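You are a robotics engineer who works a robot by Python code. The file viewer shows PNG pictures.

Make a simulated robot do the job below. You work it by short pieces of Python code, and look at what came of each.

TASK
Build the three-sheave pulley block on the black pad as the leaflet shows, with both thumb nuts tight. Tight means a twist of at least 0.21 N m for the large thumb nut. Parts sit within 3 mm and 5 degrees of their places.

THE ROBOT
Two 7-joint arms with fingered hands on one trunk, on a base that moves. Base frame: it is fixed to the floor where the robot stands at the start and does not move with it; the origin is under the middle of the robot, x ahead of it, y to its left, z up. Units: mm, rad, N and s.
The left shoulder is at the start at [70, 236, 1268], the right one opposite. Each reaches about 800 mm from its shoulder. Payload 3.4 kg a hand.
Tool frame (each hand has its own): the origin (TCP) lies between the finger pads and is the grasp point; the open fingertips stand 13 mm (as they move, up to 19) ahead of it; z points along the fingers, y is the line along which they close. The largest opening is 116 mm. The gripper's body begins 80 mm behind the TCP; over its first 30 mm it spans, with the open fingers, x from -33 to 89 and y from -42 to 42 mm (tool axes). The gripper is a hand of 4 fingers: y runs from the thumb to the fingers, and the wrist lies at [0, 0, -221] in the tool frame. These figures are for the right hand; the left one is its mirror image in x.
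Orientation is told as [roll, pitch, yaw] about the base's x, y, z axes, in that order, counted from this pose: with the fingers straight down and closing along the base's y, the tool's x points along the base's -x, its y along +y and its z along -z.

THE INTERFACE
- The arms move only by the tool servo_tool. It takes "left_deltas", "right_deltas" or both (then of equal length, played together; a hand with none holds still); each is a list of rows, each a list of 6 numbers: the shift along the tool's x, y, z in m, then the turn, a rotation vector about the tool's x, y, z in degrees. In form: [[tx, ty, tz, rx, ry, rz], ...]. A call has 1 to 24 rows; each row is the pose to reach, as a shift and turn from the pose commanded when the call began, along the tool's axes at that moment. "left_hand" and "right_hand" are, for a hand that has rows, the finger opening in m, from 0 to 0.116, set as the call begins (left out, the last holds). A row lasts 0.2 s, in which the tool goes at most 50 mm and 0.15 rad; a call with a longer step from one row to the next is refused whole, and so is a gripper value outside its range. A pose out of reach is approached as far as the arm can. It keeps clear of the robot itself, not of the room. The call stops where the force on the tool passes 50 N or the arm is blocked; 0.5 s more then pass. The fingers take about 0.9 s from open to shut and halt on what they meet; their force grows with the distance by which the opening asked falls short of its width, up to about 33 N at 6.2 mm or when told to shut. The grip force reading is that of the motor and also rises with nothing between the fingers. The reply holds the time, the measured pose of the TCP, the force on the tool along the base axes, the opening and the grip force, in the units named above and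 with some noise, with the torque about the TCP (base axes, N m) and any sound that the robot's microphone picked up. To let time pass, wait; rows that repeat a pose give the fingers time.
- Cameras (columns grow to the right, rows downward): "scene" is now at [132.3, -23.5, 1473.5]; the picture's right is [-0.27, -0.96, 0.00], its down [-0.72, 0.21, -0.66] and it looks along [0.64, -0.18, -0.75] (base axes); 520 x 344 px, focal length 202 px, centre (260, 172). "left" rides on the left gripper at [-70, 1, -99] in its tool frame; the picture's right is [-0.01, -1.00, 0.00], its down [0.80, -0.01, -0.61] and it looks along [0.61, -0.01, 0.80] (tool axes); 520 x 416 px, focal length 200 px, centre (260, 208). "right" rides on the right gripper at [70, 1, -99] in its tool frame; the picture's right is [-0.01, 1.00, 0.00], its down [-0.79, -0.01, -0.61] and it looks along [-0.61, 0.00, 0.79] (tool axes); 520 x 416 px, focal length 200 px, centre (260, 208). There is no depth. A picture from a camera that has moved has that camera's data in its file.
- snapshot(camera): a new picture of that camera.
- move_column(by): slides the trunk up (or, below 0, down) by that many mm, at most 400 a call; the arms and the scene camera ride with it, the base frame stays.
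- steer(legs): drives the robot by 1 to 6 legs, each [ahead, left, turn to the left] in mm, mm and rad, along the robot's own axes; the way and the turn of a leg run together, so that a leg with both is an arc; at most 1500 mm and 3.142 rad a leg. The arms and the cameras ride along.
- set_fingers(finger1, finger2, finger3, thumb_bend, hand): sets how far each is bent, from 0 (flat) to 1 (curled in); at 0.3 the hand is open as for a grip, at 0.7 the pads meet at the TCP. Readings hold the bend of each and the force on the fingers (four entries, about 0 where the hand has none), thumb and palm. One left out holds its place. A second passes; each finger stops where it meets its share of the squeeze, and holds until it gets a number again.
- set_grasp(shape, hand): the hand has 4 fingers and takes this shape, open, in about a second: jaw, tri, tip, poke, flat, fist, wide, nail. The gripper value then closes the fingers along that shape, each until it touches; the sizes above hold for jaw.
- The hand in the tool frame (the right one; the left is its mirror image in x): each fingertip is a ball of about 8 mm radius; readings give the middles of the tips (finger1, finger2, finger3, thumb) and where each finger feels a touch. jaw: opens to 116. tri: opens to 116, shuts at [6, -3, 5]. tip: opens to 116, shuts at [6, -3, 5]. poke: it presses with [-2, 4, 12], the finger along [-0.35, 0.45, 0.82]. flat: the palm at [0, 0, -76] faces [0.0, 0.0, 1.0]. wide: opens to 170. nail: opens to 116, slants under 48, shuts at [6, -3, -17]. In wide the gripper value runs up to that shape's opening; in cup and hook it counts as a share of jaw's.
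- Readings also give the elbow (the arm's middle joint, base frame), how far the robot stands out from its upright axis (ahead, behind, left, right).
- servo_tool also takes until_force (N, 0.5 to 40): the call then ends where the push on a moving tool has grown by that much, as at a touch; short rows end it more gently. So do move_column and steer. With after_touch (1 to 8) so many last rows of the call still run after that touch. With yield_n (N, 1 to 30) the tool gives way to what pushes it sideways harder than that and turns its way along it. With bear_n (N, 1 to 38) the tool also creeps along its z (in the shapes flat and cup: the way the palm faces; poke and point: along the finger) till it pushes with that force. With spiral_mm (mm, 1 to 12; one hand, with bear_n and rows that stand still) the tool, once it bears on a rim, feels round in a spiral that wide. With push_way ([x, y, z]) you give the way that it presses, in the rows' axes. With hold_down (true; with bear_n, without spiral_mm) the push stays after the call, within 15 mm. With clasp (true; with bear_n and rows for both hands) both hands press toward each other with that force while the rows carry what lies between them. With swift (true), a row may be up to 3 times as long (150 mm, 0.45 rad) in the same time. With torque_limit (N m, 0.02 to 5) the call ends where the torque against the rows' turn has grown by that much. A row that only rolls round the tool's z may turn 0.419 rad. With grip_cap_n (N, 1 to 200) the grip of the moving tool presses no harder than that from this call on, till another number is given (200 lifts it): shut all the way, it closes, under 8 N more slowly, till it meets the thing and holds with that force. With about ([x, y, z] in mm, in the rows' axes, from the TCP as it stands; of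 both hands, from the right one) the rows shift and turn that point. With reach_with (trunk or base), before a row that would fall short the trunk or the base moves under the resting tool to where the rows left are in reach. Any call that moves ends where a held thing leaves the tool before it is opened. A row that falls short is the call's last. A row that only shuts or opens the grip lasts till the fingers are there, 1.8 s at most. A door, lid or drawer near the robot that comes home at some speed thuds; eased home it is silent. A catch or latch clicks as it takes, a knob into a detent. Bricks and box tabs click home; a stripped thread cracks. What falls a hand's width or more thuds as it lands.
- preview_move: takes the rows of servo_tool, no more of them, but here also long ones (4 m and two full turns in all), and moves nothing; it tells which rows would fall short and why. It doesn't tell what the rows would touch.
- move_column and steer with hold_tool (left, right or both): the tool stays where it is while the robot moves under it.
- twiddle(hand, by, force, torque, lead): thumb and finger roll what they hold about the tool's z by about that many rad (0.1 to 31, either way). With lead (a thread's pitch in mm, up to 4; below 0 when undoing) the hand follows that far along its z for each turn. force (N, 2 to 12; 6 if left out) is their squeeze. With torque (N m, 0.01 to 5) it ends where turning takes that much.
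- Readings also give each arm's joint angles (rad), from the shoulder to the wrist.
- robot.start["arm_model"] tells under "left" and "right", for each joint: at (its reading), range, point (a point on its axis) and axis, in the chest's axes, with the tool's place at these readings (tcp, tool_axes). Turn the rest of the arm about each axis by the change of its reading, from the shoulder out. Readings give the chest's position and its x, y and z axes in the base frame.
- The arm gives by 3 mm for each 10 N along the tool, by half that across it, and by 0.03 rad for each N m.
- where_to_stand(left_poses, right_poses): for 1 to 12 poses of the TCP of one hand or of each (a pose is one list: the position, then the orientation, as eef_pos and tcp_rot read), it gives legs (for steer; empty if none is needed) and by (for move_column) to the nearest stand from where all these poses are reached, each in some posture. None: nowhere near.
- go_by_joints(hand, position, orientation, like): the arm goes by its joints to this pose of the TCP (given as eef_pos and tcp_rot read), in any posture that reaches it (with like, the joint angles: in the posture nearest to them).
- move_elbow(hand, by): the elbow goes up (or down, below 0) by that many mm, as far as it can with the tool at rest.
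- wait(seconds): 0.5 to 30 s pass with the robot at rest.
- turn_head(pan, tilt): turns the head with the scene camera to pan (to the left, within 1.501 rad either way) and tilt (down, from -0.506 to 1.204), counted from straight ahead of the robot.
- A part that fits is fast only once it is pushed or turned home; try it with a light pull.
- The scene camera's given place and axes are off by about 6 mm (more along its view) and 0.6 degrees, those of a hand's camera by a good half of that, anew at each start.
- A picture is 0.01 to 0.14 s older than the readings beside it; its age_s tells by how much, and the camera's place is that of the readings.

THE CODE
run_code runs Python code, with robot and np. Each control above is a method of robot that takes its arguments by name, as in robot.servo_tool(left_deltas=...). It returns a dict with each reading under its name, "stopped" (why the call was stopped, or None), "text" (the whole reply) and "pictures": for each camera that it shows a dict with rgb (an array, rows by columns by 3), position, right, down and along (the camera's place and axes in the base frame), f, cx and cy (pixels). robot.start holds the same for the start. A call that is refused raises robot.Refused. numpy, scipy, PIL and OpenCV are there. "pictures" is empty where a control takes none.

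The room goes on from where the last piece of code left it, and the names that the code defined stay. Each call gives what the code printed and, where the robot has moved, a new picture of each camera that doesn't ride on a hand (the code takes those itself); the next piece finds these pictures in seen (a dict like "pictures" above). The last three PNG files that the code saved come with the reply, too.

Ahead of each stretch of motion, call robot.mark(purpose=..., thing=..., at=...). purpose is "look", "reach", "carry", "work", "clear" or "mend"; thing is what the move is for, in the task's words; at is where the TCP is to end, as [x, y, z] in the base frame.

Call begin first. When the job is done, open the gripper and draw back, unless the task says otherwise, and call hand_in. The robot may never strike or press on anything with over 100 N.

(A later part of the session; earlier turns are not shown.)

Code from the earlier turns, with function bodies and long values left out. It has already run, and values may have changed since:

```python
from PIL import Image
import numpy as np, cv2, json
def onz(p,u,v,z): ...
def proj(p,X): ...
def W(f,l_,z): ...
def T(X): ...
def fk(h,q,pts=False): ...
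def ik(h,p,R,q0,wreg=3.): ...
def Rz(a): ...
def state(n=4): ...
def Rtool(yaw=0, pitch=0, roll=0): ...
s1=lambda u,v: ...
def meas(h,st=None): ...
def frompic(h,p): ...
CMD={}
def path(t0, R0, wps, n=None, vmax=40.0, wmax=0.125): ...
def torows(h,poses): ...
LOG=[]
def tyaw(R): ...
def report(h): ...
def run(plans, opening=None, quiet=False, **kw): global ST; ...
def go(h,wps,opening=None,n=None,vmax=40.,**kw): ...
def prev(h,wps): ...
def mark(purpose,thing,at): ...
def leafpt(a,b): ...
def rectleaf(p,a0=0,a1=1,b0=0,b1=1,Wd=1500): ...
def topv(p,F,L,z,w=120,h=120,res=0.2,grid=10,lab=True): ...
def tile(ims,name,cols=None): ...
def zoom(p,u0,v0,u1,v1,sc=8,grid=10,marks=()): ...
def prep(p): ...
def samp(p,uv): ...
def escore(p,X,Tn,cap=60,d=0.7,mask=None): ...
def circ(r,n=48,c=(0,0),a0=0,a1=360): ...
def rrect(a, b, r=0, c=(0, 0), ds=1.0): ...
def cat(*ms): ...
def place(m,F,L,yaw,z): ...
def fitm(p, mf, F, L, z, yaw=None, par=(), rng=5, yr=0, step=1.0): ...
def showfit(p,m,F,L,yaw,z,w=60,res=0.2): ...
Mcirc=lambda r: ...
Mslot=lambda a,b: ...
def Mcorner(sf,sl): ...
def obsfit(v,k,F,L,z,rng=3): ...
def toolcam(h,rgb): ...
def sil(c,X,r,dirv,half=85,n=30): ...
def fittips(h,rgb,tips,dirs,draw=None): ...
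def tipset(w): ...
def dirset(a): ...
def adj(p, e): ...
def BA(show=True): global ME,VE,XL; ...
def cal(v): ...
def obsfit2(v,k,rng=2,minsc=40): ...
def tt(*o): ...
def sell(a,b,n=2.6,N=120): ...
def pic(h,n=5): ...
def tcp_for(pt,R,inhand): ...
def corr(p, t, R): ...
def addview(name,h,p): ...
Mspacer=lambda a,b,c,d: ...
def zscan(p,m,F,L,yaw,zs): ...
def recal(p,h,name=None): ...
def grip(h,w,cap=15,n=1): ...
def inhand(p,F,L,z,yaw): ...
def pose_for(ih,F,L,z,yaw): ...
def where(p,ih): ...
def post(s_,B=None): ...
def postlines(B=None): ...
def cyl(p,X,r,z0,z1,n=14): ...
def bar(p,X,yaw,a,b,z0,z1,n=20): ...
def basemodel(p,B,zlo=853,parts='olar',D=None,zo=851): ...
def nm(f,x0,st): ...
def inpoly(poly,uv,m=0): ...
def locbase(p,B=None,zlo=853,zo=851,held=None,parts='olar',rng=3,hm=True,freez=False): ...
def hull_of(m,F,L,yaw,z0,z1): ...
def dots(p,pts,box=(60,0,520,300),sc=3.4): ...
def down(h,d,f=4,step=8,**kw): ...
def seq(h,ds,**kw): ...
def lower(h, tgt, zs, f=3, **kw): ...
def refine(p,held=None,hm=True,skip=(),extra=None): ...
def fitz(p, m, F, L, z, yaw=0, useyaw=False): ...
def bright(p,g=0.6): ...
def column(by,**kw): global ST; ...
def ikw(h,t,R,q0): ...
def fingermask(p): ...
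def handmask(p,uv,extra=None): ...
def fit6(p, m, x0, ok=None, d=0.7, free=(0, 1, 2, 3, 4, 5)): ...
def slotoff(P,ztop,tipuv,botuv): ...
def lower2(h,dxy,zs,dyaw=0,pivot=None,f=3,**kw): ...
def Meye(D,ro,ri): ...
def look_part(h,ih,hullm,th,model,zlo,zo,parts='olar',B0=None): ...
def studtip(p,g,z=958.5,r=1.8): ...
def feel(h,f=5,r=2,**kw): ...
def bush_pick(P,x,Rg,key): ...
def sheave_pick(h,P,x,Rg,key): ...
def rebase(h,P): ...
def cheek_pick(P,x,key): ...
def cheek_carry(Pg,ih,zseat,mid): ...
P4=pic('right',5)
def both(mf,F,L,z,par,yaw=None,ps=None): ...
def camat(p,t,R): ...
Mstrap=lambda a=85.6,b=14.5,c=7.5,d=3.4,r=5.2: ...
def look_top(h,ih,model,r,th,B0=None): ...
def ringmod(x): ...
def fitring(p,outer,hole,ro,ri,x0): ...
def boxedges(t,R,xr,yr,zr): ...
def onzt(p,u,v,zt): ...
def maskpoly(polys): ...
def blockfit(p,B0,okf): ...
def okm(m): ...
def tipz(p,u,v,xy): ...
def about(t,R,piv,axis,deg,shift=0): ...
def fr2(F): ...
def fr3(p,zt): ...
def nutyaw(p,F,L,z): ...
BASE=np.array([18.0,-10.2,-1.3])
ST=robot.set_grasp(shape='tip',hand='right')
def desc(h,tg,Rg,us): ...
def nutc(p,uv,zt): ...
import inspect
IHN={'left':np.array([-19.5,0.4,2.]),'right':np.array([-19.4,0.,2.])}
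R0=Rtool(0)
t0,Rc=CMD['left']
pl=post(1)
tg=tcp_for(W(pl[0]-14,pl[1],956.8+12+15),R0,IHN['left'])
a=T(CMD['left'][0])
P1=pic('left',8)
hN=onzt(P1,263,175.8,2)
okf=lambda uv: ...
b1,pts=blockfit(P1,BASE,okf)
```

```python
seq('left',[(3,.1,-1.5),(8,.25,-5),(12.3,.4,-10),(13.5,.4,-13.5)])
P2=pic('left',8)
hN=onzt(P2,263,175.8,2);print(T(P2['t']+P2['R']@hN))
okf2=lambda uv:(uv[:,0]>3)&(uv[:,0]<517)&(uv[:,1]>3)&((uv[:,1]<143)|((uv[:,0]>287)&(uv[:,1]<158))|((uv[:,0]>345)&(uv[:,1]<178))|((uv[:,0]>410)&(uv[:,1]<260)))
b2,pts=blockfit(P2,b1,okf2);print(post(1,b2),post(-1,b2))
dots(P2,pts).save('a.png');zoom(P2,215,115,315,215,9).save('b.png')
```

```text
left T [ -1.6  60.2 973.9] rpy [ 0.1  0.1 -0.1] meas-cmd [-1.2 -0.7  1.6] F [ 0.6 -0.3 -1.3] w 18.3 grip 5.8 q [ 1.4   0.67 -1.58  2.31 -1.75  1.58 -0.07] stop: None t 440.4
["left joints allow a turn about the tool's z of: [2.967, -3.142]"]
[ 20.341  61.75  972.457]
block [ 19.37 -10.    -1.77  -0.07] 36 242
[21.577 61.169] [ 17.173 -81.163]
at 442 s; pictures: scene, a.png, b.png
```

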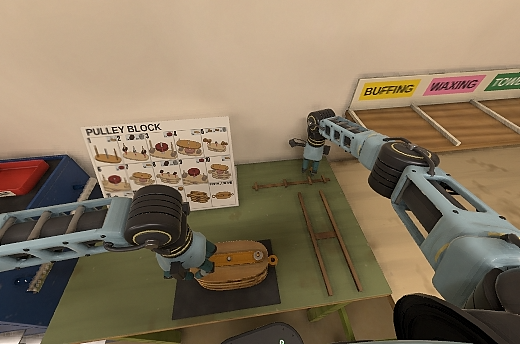

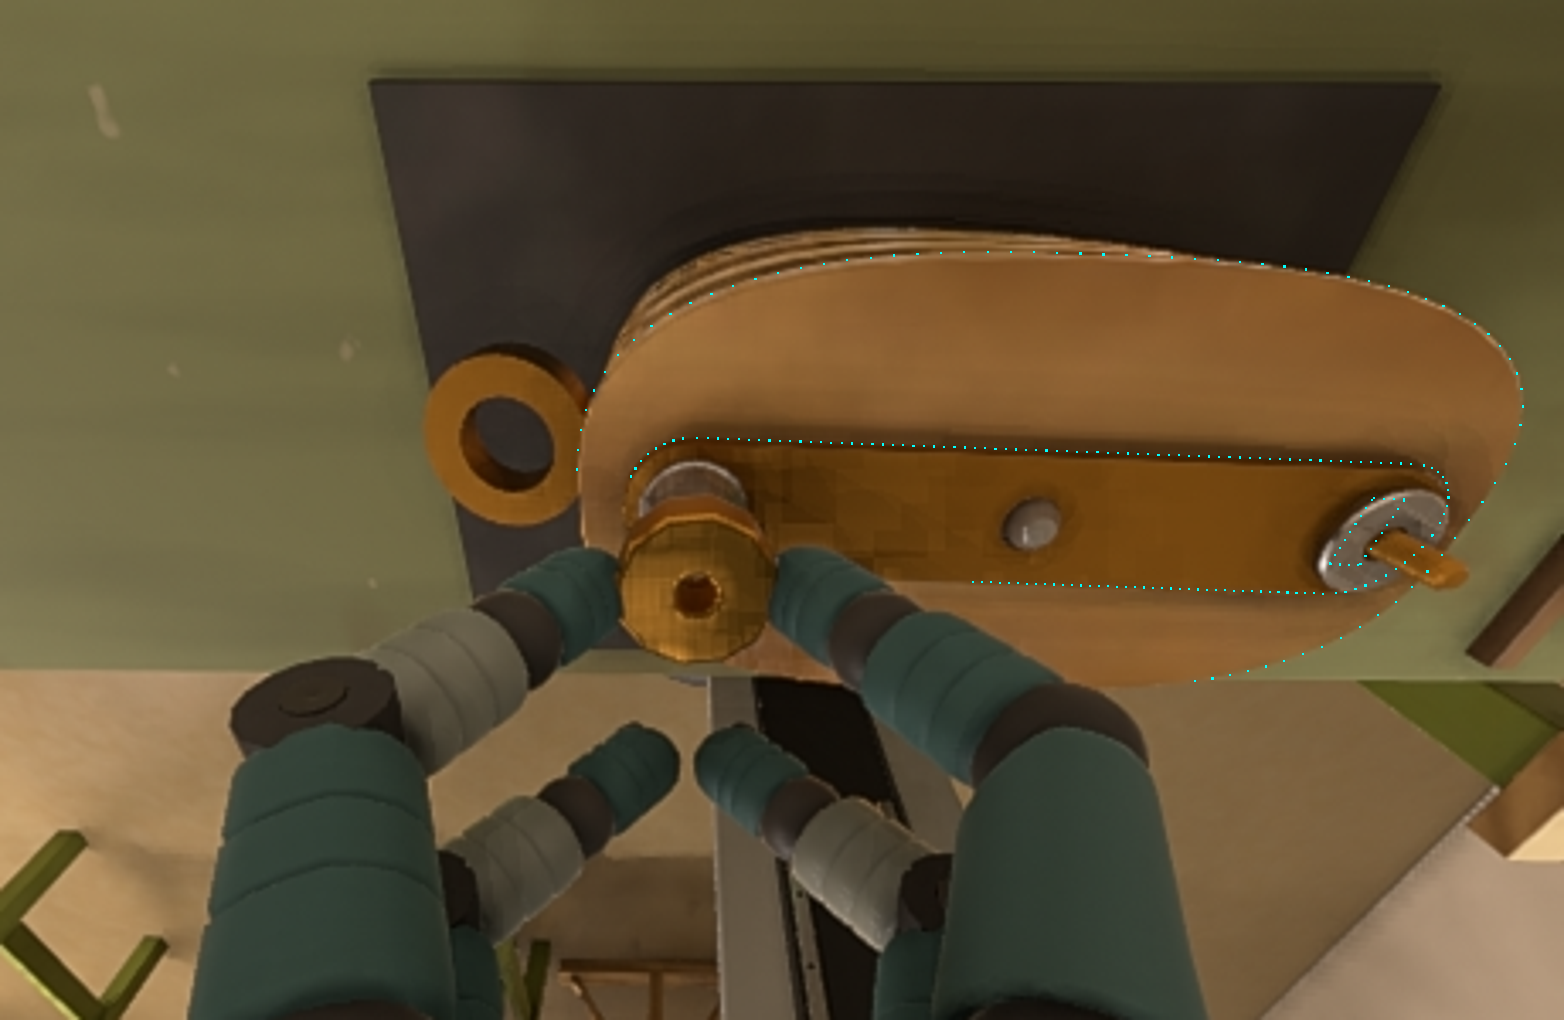

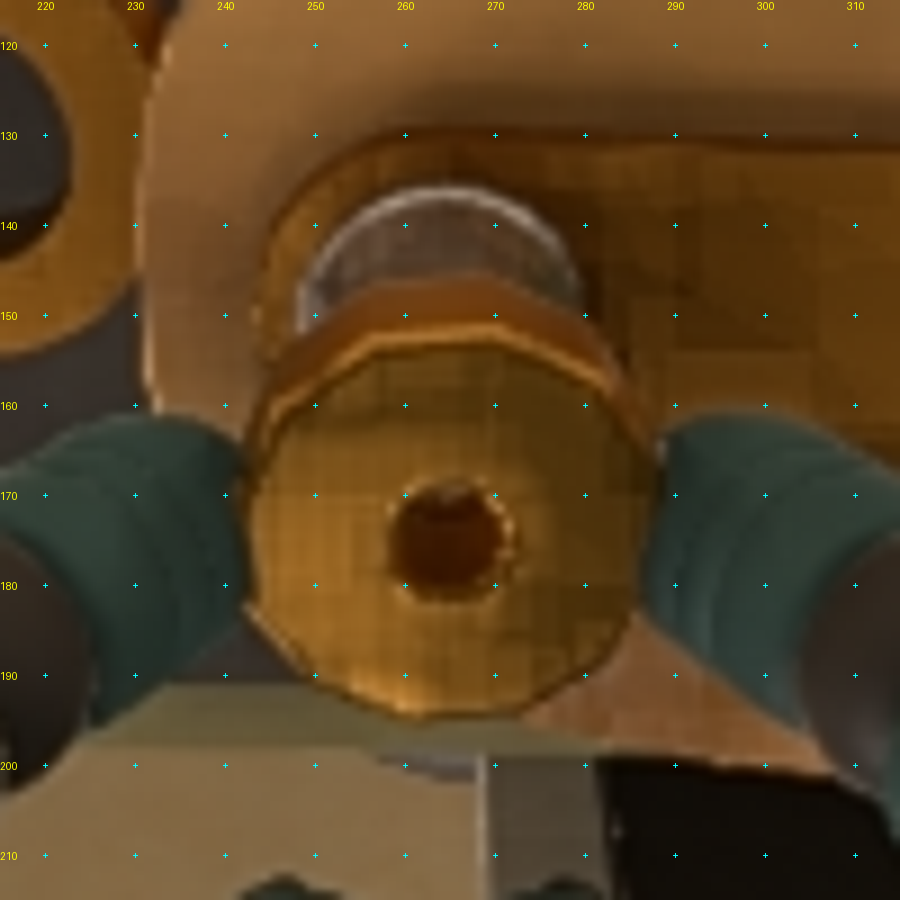

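```python
print(ST['left_fingertips'],ST['left_finger forces'],ST['left_touch'])
hN=onzt(P2,265.2,175.3,2);X=T(P2['t']+P2['R']@hN);print(hN,X)
for P in(P1,P2):
    x,sc=nm(lambda x:-escore(P,*place(circ(11.7),x[0],x[1],0,940.5)),[21.3,60.6],[.5,.5]) if False else (None,None)
Xc,Tn=place(circ(11.7),21,60.5,0,940.5)
def washer(P,x0,vmax):
    Xc,Tn=place(circ(11.7),*x0,0,940.5);ok=proj(P,Xc)[:,1]<vmax
    def f(x):
        Xc,Tn=place(circ(11.7),x[0],x[1],0,940.5);return -escore(P,Xc[ok],Tn[ok])
    return nm(f,x0,[.5,.5])
print(washer(P1,[21.2,60.3],126),washer(P2,[22.2,61],148))
```

```text
[[-18.8, 17.7, 4.5], [18.5, 8.8, 1.7], [18.7, -8.4, 3.0], [-18.4, -19.2, 4.3]] [6.2, 0.0, 0.0, 0.1, 6.2, 0.0] [[-18.0, 12.1, 4.7], None, None, [-18.5, -14.3, 5.2]]
[-19.875  -0.867   2.   ] [ 20.665  60.503 972.453]
(array([20.309, 60.155]), np.float64(64.05152130126953)) (array([21.088, 60.87 ]), np.float64(62.18635940551758))
at 442 s; pictures: none, as the robot has not moved
```

```python
lower2('left',[.5,.6],[1,2.5,4,5.5,7,8.5,10,11.5,13,14.5,16,17.5,19,21],f=2.5)
P3=pic('left',6);print(ST['left_fingertips'],ST['left_finger forces'],T(P3['t']))
zoom(P3,215,115,315,215,9).save('b.png')
```

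```text
left T [ -1.1  61.  961.8] rpy [ 0.1  0.1 -0.1] meas-cmd [0. 0. 0.] F [-1.1 -1.6 -0.7] w 19.6 grip 5.3 q [ 1.38  0.67 -1.61  2.3  -1.79  1.56 -0.08] stop: stopped in row 11 (left hand): the force on the tool changed by as much as was asked; the commanded pose now lies on the row's line, as far along as the tool got t 446.3
["left joints allow a turn about the tool's z of: [2.967, -3.142]", "stopped in row 11 (left hand): the force on the tool changed by as much as was asked; the commanded pose now lies on the row's line, as far along as the tool got"]
[[-18.8, 17.7, 4.5], [18.5, 8.8, 1.7], [18.7, -8.4, 3.0], [-18.4, -19.2, 4.3]] [5.8, 0.1, 0.0, 0.0, 7.2, 0.0] [  0.712  61.505 960.252]
at 447 s; pictures: scene, b.png
```

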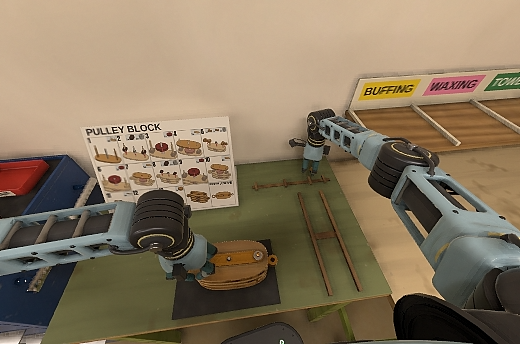

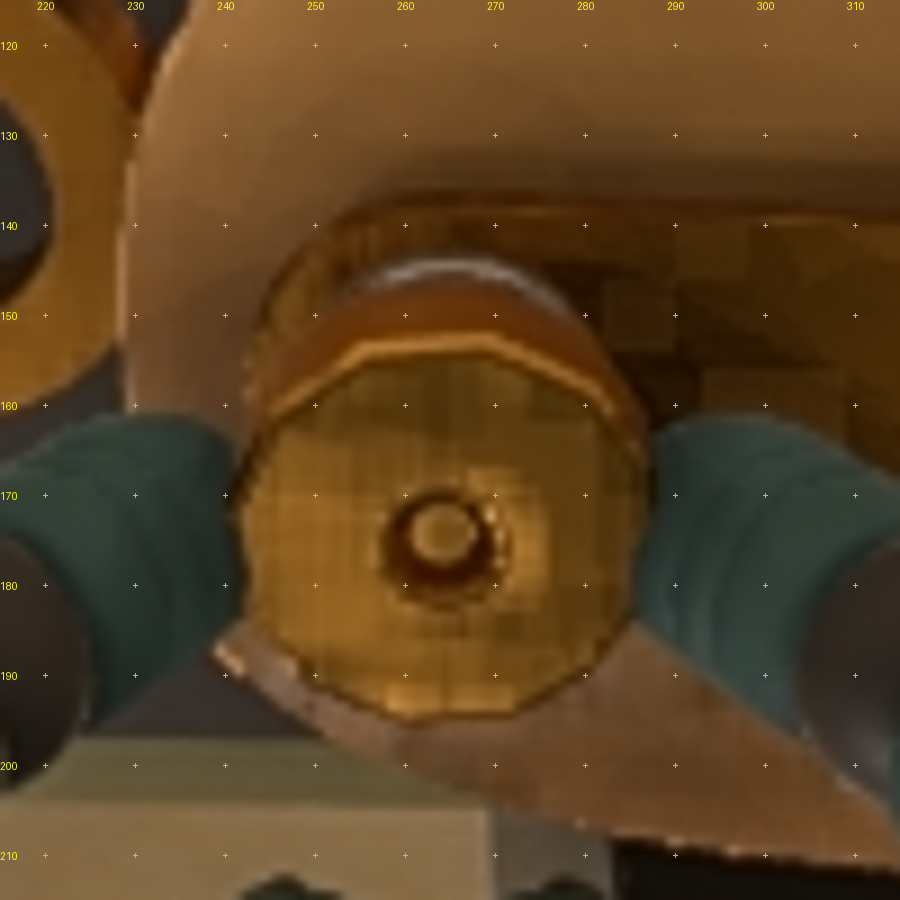

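```python
print(onzt(P3,264.3,176,2))
def stroke(h,deg,piv,step=15,opening=None,dz=0,**kw):
    # turn about the tool's z through piv; deg>0 = clockwise from above
    global ST
    n=int(np.ceil(abs(deg)/step))+1;w=np.ones(n);w[0]=w[-1]=.5;x=np.cumsum(w)/w.sum()
    a={h+'_deltas':[[0,0,float(dz*k/1000),0,0,float(deg*k)] for k in x]}
    if opening is not None: a[h+'_hand']=opening/1000.
    t,R=CMD[h];y0=tyaw(meas(h)[1])[2]
    ST=robot.servo_tool(about=[float(v) for v in piv],**a,**kw)
    if ST['stopped'] or 'bear_n' in kw: CMD[h]=meas(h)
    else:
        R2=R@Rz(np.radians(deg));CMD[h]=(t+R@np.array(piv)+R[:,2]*dz-R2@np.array(piv),R2)
    report(h);t,R=meas(h)
    print('axis',T(t+R@np.array(piv)).round(1),'torque',ST[h+'_ft_torque'],ST[h+'_finger forces'],ST[h+"_fingertips"])
    print([x for x in ST['text'].split('\n') if not any(x.startswith(y) for y in('left_','right_','clock','trunk','robot x','stands','chest','head'))])
PIV={'left':[-19.2,-0.4,0]}
t,R=meas('left');print('axis',T(t+R@np.array(PIV['left'])))
mark('work','thumb nut',t)
stroke('left',150,PIV['left'],step=15,bear_n=2.5,torque_limit=0.12)
P4=pic('left',6);print(T(P4['t']))
zoom(P4,215,115,315,215,9).save('b.png');zoom(P4,60,0,460,300,2.6,20).save('a.png')
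```

```text
[-19.425  -0.359   2.   ]
axis [ 18.065  60.538 961.761]
Traceback (most recent call last):
  File "code189", line 19, in <module>
    stroke('left',150,PIV['left'],step=15,bear_n=2.5,torque_limit=0.12)
    ~~~~~~^^^^^^^^^^^^^^^^^^^^^^^^^^^^^^^^^^^^^^^^^^^^^^^^^^^^^^^^^^^^^
  File "code189", line 9, in stroke
    ST=robot.servo_tool(about=[float(v) for v in piv],**a,**kw)
Refused: row 2 steps farther than a row can; nothing moved
at 447 s; pictures: scene
```

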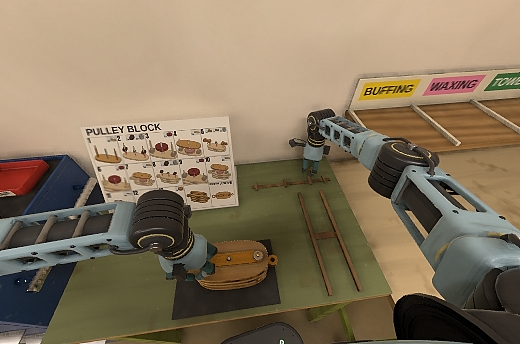

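```python
stroke('left',150,PIV['left'],step=8.4,bear_n=2.5,torque_limit=0.12)
P4=pic('left',6);print(T(P4['t']))
zoom(P4,215,115,315,215,9).save('b.png');zoom(P4,60,0,460,300,2.6,20).save('a.png')
```

```text
left T [ 37.1  72.1 958.5] rpy [   0.1   -0.4 -150. ] meas-cmd [0. 0. 0.] F [3.4 1.8 1.7] w 19.5 grip 6.4 q [ 1.49  0.67 -1.69  2.18 -1.72  1.46 -2.81] stop: None t 453.9
axis [ 20.3  62.9 958.6] torque [0.02, 0.02, 0.02] [7.2, 0.0, 0.1, 0.0, 6.3, 0.1] [[-19.1, 18.7, 4.0], [18.5, 8.8, 1.7], [18.7, -8.4, 3.0], [-18.6, -17.8, 4.6]]
["left joints allow a turn about the tool's z of: [0.175, -5.934]"]
[ 39.13   71.32  959.285]
at 455 s; pictures: scene, b.png, a.png
```

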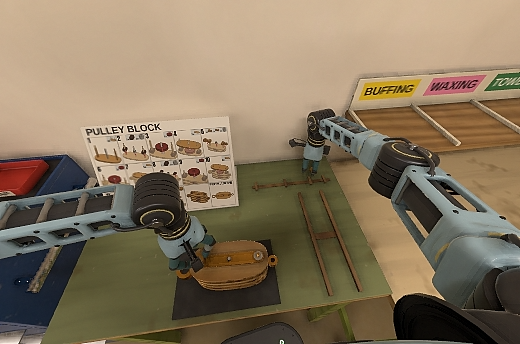

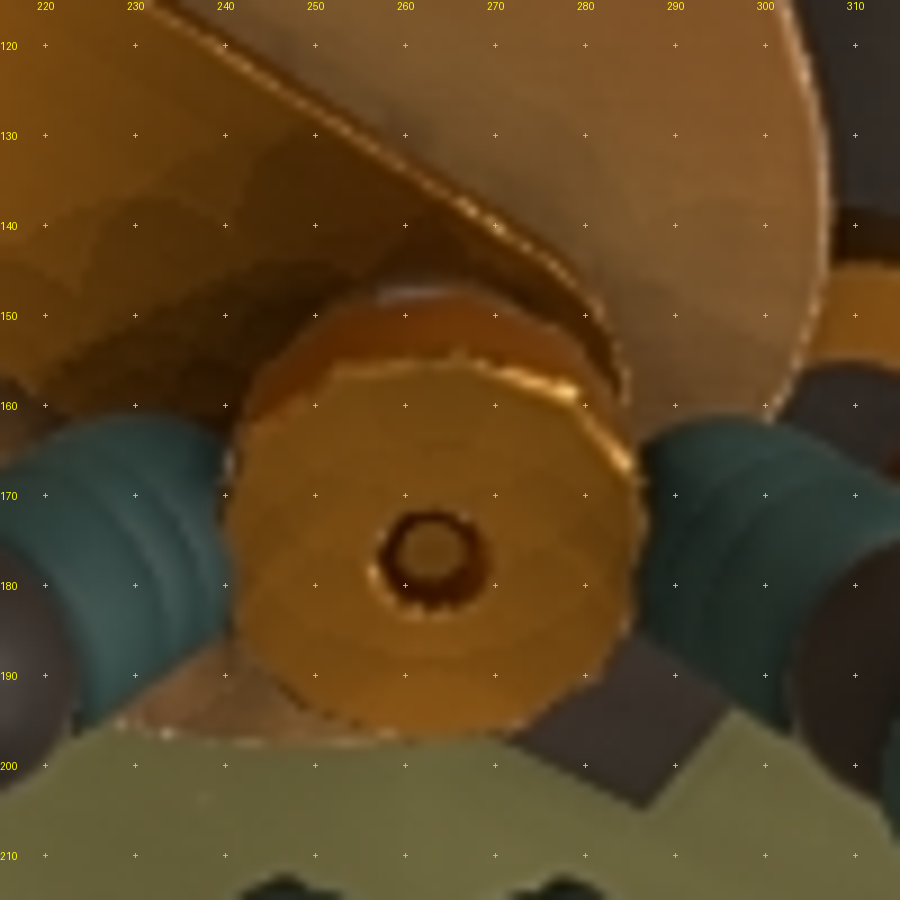

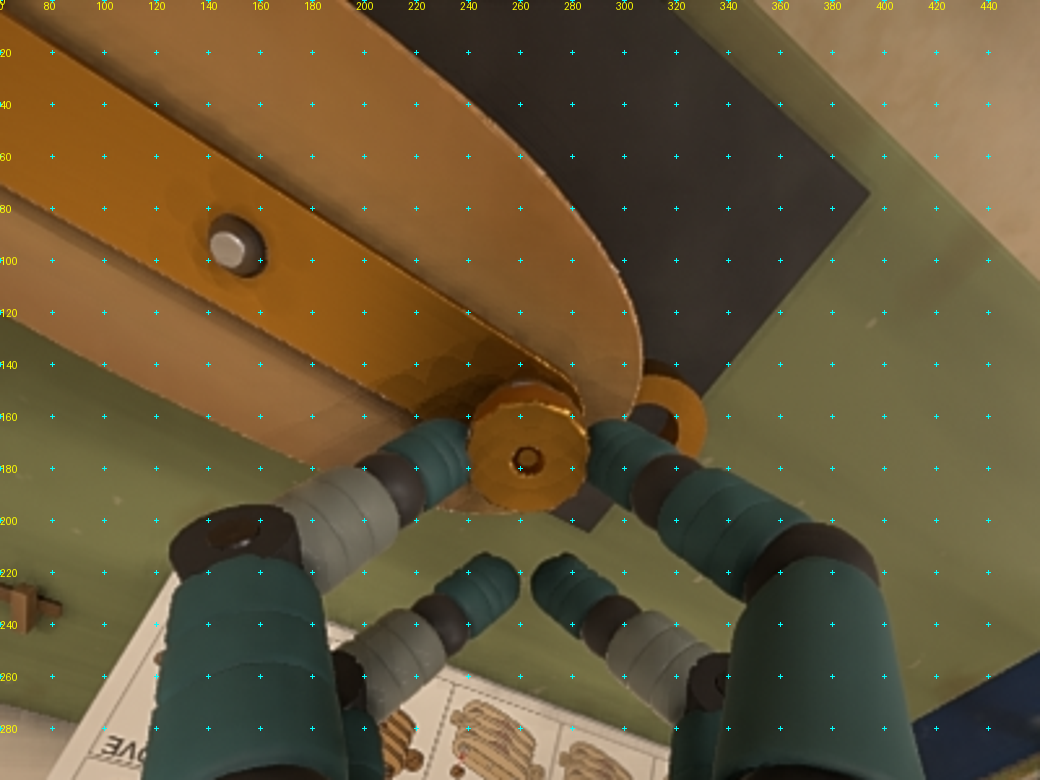

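```python
def blk(P,B0,show=None):
    m=maskpoly([[(238,143),(292,143),(292,155),(330,165),(400,190),(440,300),(440,416),(80,416),(100,300),(120,190),(195,165),(238,155)]])
    b,pts=blockfit(P,B0,okm(m))
    if show: dots(P,pts,box=(20,0,500,300),sc=2.6).save(show)
    return b
b4=blk(P4,b2);print(post(1,b4),T(P4['t']+P4['R']@onzt(P4,263,177.6,2)))
ST=robot.twiddle(hand='left',by=0.15,force=6)
print(ST['text'])
P5=pic('left',6);zoom(P5,190,115,340,245,6).save('b.png')
```

```text
block [20.34 -9.88 -1.98 -0.05] 48 161
[22.804 61.277] [ 23.369  61.812 957.342]
clock: 475.5
left_eef_pos: [645.4, -27.6, 959.0]
left_tcp_rot: [-0.003, -0.005, -2.087]
left_ft_force: [-0.5, 0.0, 1.2]
left_mean force: [-0.21, -0.87, 0.13]
left_ft_torque: [0.02, 0.03, 0.02]
left_width: 49.0
left_grip_force: 0.0
left_shape: tip
left_bend: [0.53, 0.54, 0.53, 0.53]
left_finger forces: [0.1, 0.1, 0.0, 0.0, 0.5, 0.0]
left_fingertips: [[-19.1, 32.6, 5.1], [18.7, 32.2, 5.5], [18.3, -32.2, 5.2], [-18.0, -32.5, 5.5]]
left_touch: [-, -, -, [-15.5, -26.2, 4.8]]
left_joint angles: [1.426, 0.672, -1.635, 2.182, -1.751, 1.506, -1.913]
left_elbow: [669.8, 276.9, 1207.5]
right_eef_pos: [798.6, -509.9, 854.7]
right_tcp_rot: [0.001, 0.004, -2.33]
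right_ft_force: [-0.5, 0.3, -0.6]
right_mean force: [0.02, -0.01, -0.53]
right_ft_torque: [0.02, -0.03, 0.02]
right_width: 20.4
right_grip_force: 6.2
right_shape: tip
right_bend: [0.7, 0.63, 0.63, 0.64]
right_finger forces: [0.0, 5.3, 5.2, 0.1, 0.0, 0.0]
right_fingertips: [[18.4, 9.5, 1.8], [-18.7, 18.1, 3.6], [-19.0, -19.1, 3.9], [18.4, -12.2, 2.5]]
right_touch: [-, [-18.4, 12.8, 3.5], [-18.0, -12.9, 4.6], -]
right_joint angles: [1.22, 0.531, -1.4, 0.621, -1.737, 1.316, -2.525]
right_elbow: [508.2, -438.4, 1159.3]
trunk travel left (down, up): [-747.0, 193.0]
robot x, y, heading: [288.9, -28.0, -0.23]
stands out: [664.0, 263.0, 444.0, 421.0]
chest position: [292.2, -30.9, 1240.3]
chest axes: [[0.9742, -0.2255, -0.0031], [0.2255, 0.9742, 0.0005], [0.0029, -0.0012, 1.0]]
head pan, tilt: [-0.278, 0.845]
fingers rolled: 0.157
strokes: 1
at 476 s; pictures: scene, b.png
```

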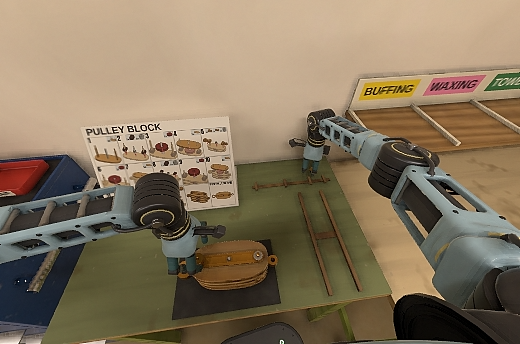

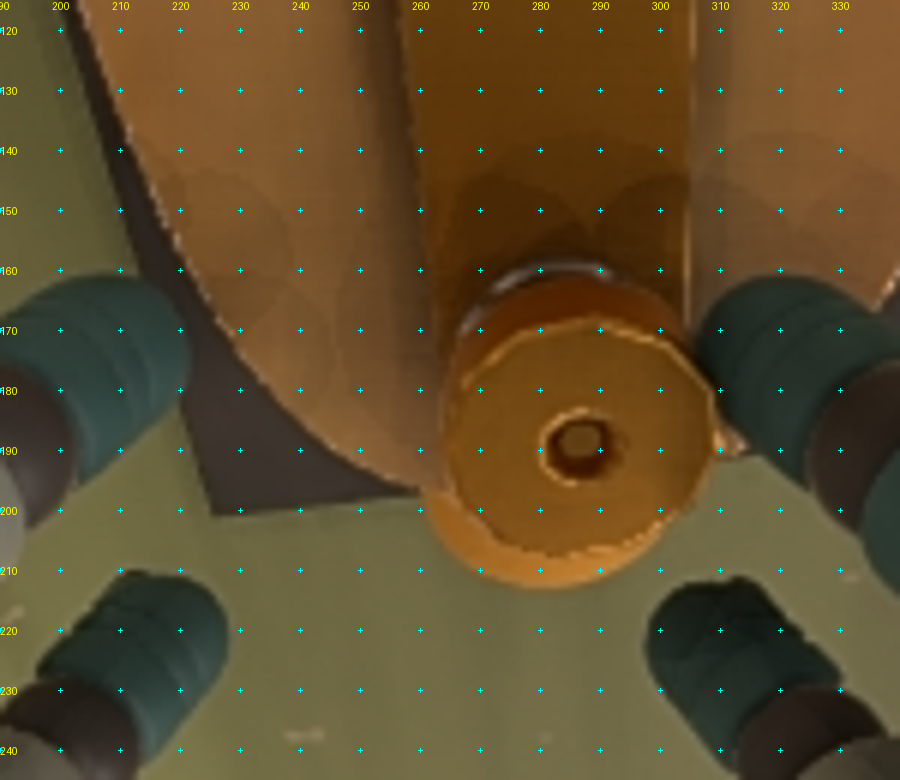

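```python
CMD['left']=meas('left');report('left')
m=maskpoly([[(262,155),(310,155),(310,160),(360,160),(430,190),(470,300),(470,416),(50,416),(70,300),(100,190),(170,160),(225,157),(225,215),(262,215)]])
b5,pts=blockfit(P5,b4,okm(m));print(post(1,b5),post(-1,b5))
print('nut',onzt(P5,286.8,189.8,2),T(P5['t']+P5['R']@onzt(P5,286.8,189.8,2)),T(P5['t']),tyaw(P5['R']))
dots(P5,pts,box=(20,0,500,300),sc=2.6).save('a.png')
PS=pic('scene',6);zoom(PS,150,210,310,330,6,0).save('c.png')
```

```text
left T [ 36.3  70.4 959. ] rpy [ -0.2  -0.3 -98.3] meas-cmd [0. 0. 0.] F [-0.5 -0.2  1.2] w 49.0 grip 0.0 q [ 1.43  0.67 -1.64  2.18 -1.75  1.51 -1.91] stop: None t 475.5
block [ 19.14 -12.41  -1.12   0.76] 35 123
[20.533 58.777] [ 17.751 -83.596]
nut [-10.26  -13.946   2.   ] [ 20.322  63.166 955.444] [ 35.609  71.32  957.334] [ -0.226  -0.304 -98.277]
at 479 s; pictures: a.png, c.png
```

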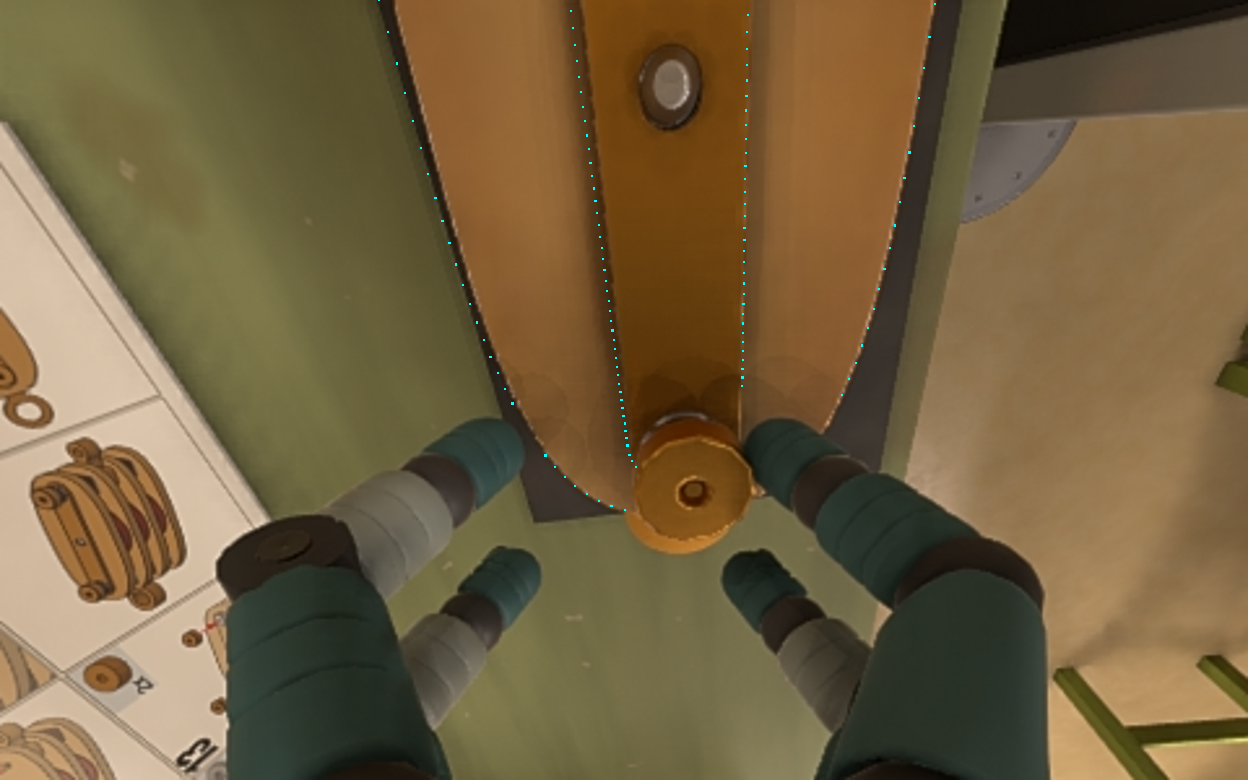

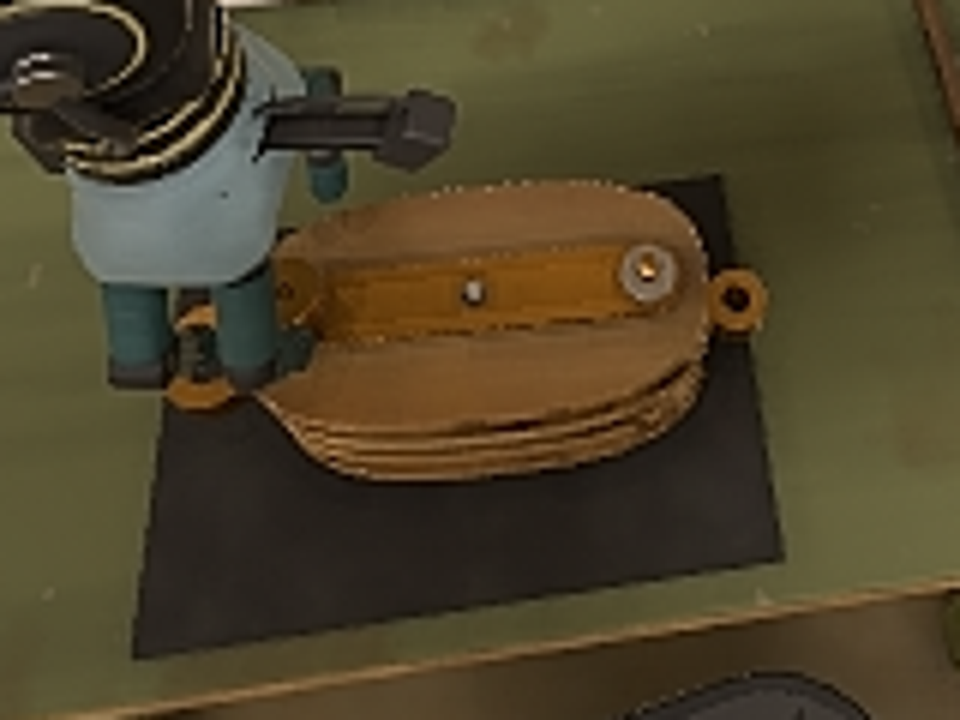

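```python
Xn=T(P5['t']+P5['R']@onzt(P5,286.8,189.8,2.3));print(Xn,nutyaw(P5,*Xn))
def arc(h,ax,y0,y1,z0,z1,step=8.3,lead=None):
    n=int(np.ceil(abs(y1-y0)/step))+1;w=np.ones(n);w[0]=w[-1]=.5;x=np.cumsum(w)/w.sum()
    ps=[]
    for i,k in enumerate(x):
        R=Rtool(y0+(y1-y0)*k);c=np.array(ax,float)
        if lead is not None: c=c+(np.array(lead)-c)*max(0,1-(i+1)/3)
        ps.append((W(c[0],c[1],z0+(z1-z0)*k)-R@np.array(PIV[h]),R))
    return ps
t,R=CMD['left'];cur=T(t+R@np.array(PIV['left']));AX=T(t+R@onzt(P5,286.8,189.8,2.3))[:2];print(cur,AX)
print([ (np.round(l[1],1),np.round(l[2]-l[1],1)) for l in LOG[-4:]])
```

```text
[ 20.303  63.357 955.143] (array([20.58, 62.66, 13.4 , 31.66]), np.float64(46.43046188354492))
[ 33.136  51.464 959.097] [20.989 62.44 ]
[(array([ 356.5, -325.2,  855.2]), array([-1.9,  1.5, -0.6])), (array([ -67. , -172.3,  867.1]), array([0.2, 0.3, 2.8])), (array([-13.9,  60.6, 985.8]), array([ 0.1, -1.6,  1.7])), (array([ -0.4,  61. , 972.3]), array([-1.2, -0.7,  1.6]))]
at 479 s; pictures: none, as the robot has not moved
```

```python
ps=arc('left',[20.6,62.0],-98.3,181.5,959,957.6,step=14,lead=cur[:2])
mark('work','thumb nut',ps[-1][0])
run({'left':ps},{'left':46},swift=True)
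P6=pic('left',6);zoom(P6,190,115,340,245,6).save('b.png')
b6=blk(P6,b4,'a.png');print(post(1,b6),T(P6['t']))
```

```text
left T [ 38.5  62.  958.4] rpy [   0.5   -0.1 -178.7] meas-cmd [-1.3 -0.1  0.8] F [ 0.7 -0.1  0.6] w 46.4 grip 0.1 q [ 1.03  0.6  -1.26  2.16 -1.95  1.79  2.9 ] stop: None t 484.1
["left joints allow a turn about the tool's z of: [5.934, -0.175]"]
block [ 18.6  -10.52  -2.09  -0.46] 39 212
[21.196 60.636] [ 38.613  61.836 958.162]
at 485 s; pictures: scene, b.png, a.png
```

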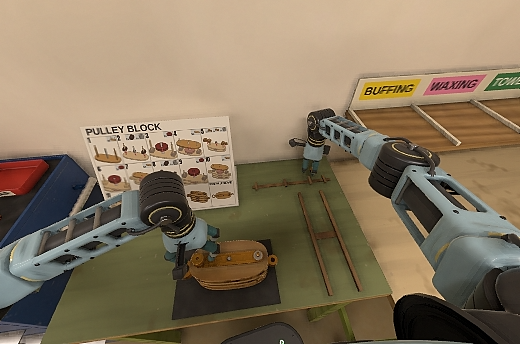

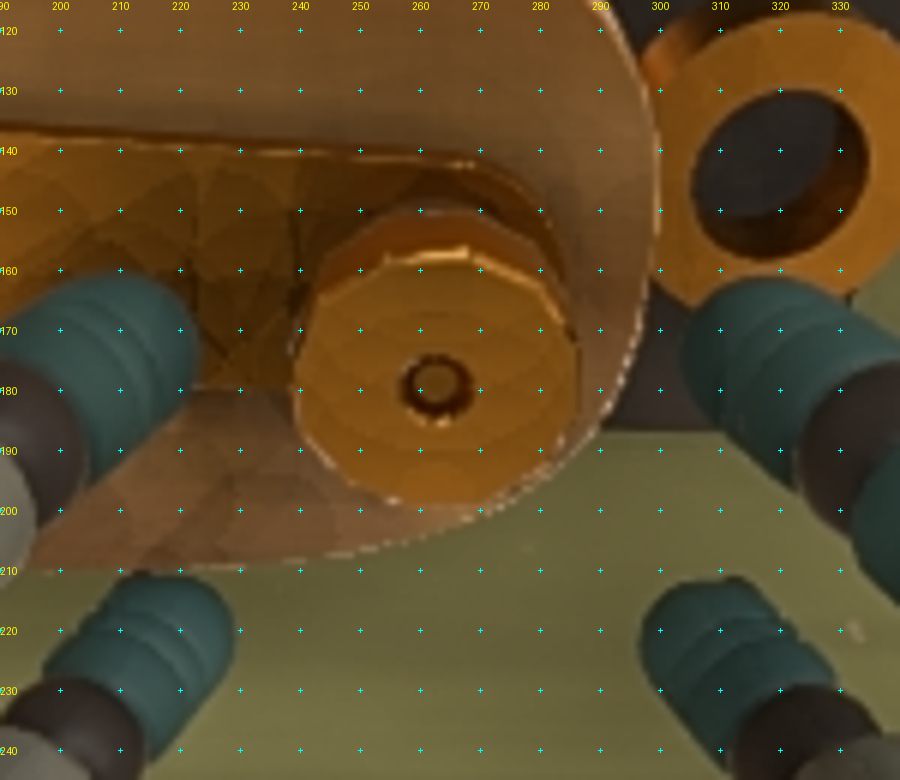

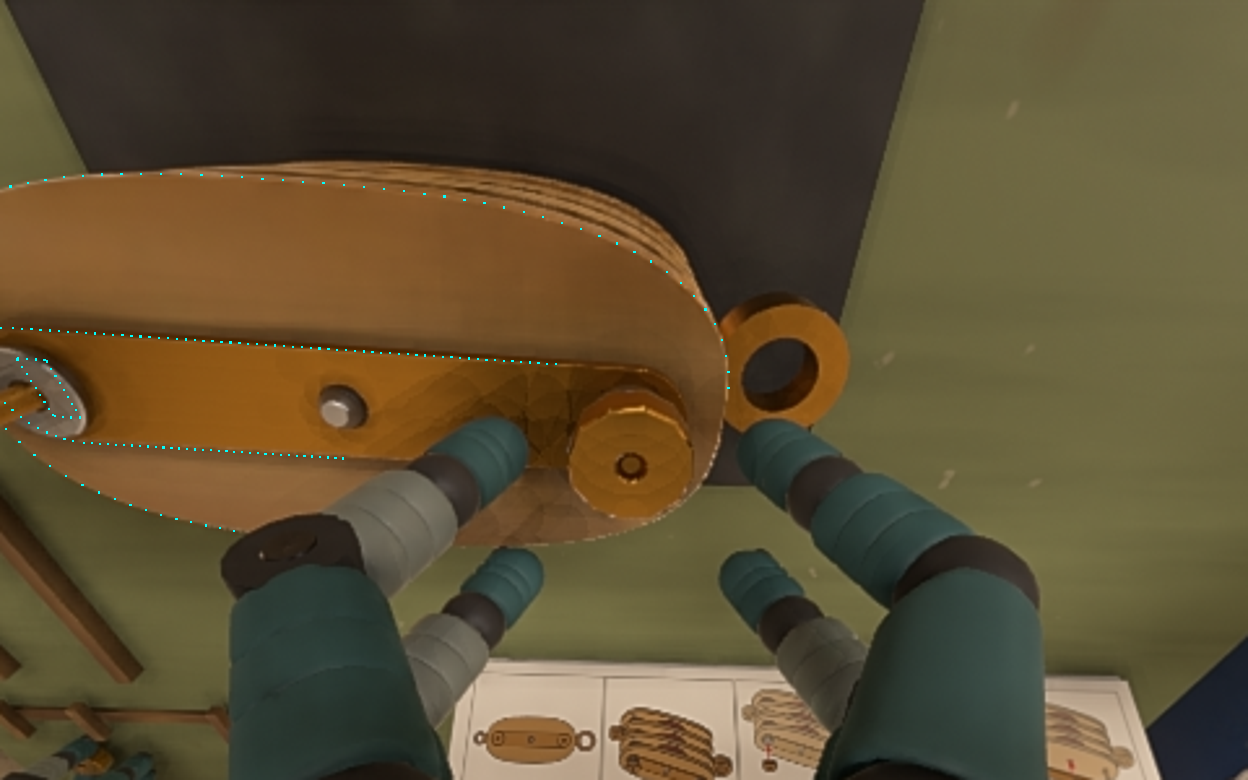

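```python
print(onzt(P6,262.7,179.6,1))
def tq(h):
    t,R=meas(h);F=np.array(ST[h+'_ft_force']);M=np.array(ST[h+'_ft_torque']);r=R@np.array(PIV[h])/1000
    return (M-np.cross(r,F)).round(3)
run({'left':[CMD['left']]},{'left':17},grip_cap_n=8,quiet=True);report('left');print(ST['left_fingertips'],ST['left_finger forces'])
AXL=[20.8,62.0]
ps=arc('left',AXL,181.5,-148.5,957.6,956.3)
run({'left':ps},torque_limit=0.12)
print(tq('left'),ST['left_fingertips'],ST['left_finger forces'])
P7=pic('left',6);zoom(P7,215,115,315,215,9).save('b.png')
b7=blk(P7,b4,'a.png');print(post(1,b7),T(P7['t']))
```

```text
[-17.654   0.535   1.   ]
left T [ 38.5  62.3 958.1] rpy [   0.3   -0.1 -178.7] meas-cmd [-1.3  0.2  0.5] F [ 1.  -0.3  0.5] w 19.7 grip 8.3 q [ 1.03  0.6  -1.26  2.16 -1.95  1.79  2.9 ] stop: None t 488.2
[[-18.7, 19.6, 4.7], [19.0, 7.5, 0.4], [19.3, -8.1, 0.9], [-19.0, -17.8, 3.9]] [7.0, 0.0, 0.0, 0.0, 7.3, 0.0]
left T [ 35.4  71.5 956. ] rpy [  -0.1   -0.2 -148.5] meas-cmd [-1.9 -0.2 -0.3] F [-1.7 -0.6  0.7] w 19.9 grip 8.5 q [ 1.46  0.67 -1.68  2.18 -1.74  1.48 -2.79] stop: None t 497.7
["left joints allow a turn about the tool's z of: [0.175, -5.934]"]
[-0.058  0.027  0.057] [[-19.1, 19.4, 3.7], [19.0, 7.5, 0.4], [19.3, -8.1, 0.9], [-18.3, -18.5, 3.9]] [7.4, 0.0, 0.0, 0.1, 7.0, 0.0]
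block [19.5  -8.18 -1.72 -0.5 ] 50 153
[21.632 62.989] [ 36.947  72.883 956.881]
at 499 s; pictures: scene, b.png, a.png
```

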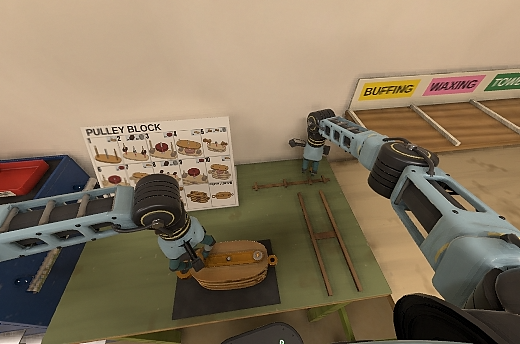

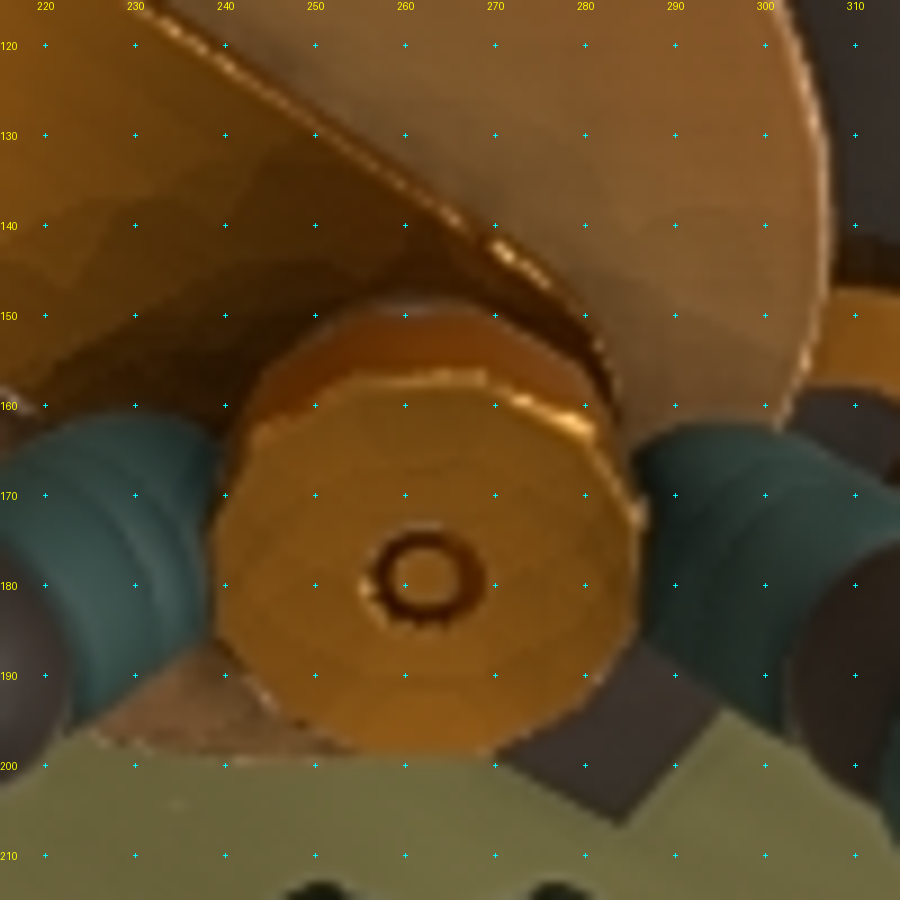

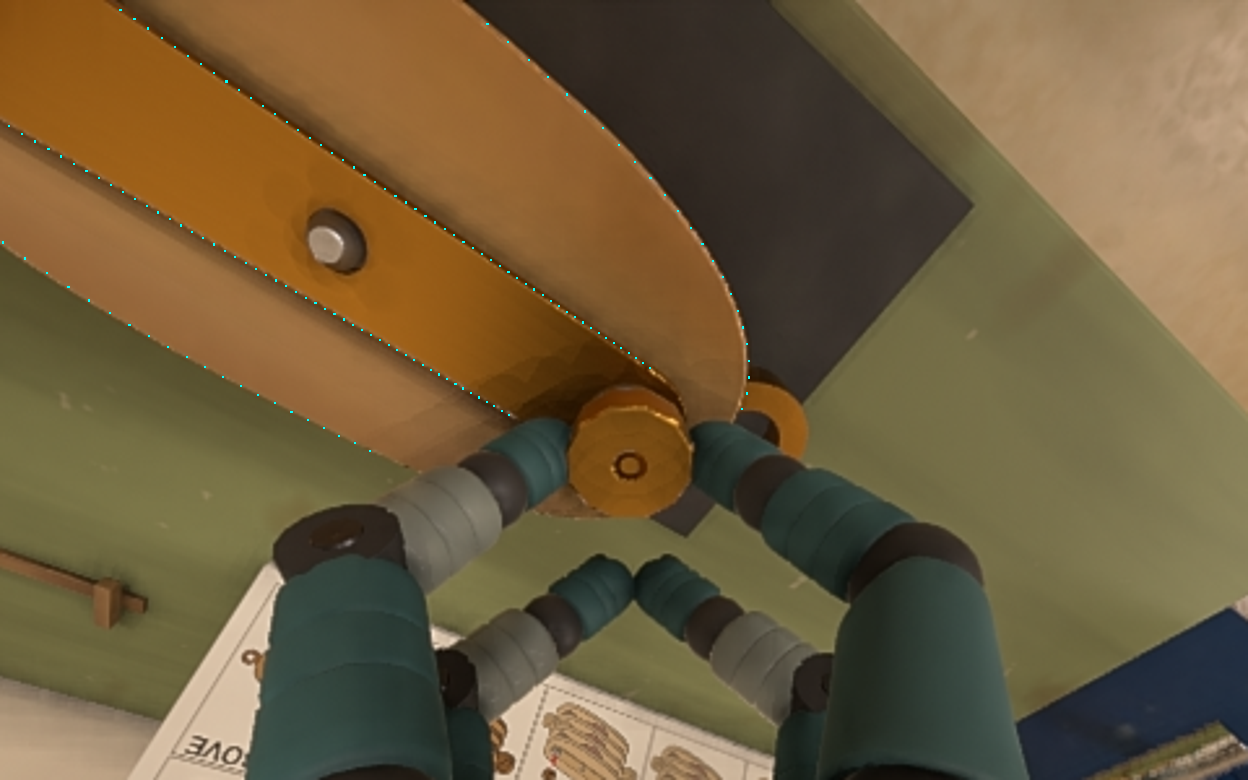

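```python
def cycle(h,ax,yfrom,yhi,ylo,z0,z1,lim=0.13,cap=8):
    mark('work','thumb nut',W(*ax,z1)-Rtool(ylo)@np.array(PIV[h]))
    t,R=CMD[h];cur=T(t+R@np.array(PIV[h]))
    ps=arc(h,ax,yfrom,yhi,cur[2],z0,step=16,lead=cur[:2])
    run({h:[CMD[h]]*2+ps},{h:42},quiet=True,swift=True)
    if ST['stopped']: report(h);return False
    run({h:[CMD[h]]},{h:17},grip_cap_n=cap,quiet=True)
    ff=ST[h+'_finger forces'];print('grip',ff,ST[h+'_ft_force'])
    if sorted(ff)[-2]<3: print('no grip');return False
    run({h:arc(h,ax,yhi,ylo,z0,z1)},torque_limit=lim,quiet=True);report(h)
    print(tq(h),ST[h+'_fingertips'],ST[h+'_finger forces'])
    return not ST['stopped']
ims=[]
z=956.6
for k in range(2):
    ok=cycle('left',AXL,-148.5,181.5,-148.5,z,z-1.1);z-=1.1
    P7=pic('left',6);ims.append(zoom(P7,225,135,305,215,7));b7=blk(P7,b7);print(post(1,b7),T(P7['t']))
    if not ok: break
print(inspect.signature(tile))
Image.fromarray(np.hstack([np.array(i) for i in ims])).save('a.png')
```

```text
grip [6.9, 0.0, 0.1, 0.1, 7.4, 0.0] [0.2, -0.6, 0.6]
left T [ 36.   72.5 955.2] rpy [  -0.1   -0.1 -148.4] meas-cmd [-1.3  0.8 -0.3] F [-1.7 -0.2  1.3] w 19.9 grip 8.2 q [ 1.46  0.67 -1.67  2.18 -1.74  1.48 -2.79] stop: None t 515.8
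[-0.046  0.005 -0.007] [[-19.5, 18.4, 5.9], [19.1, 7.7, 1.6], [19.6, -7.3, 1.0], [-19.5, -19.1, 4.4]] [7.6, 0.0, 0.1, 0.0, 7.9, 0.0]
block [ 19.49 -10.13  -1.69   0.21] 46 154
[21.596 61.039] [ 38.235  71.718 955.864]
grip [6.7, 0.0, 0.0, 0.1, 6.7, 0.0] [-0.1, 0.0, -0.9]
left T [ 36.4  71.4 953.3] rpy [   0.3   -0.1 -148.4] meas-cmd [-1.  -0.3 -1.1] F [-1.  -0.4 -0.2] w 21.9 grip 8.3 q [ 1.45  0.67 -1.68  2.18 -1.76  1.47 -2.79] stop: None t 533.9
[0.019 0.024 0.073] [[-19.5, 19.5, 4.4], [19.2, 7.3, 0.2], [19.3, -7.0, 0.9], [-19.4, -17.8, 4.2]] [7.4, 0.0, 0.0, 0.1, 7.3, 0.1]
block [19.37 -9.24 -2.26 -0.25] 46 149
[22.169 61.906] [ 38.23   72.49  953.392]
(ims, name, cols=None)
at 535 s; pictures: scene, a.png
```

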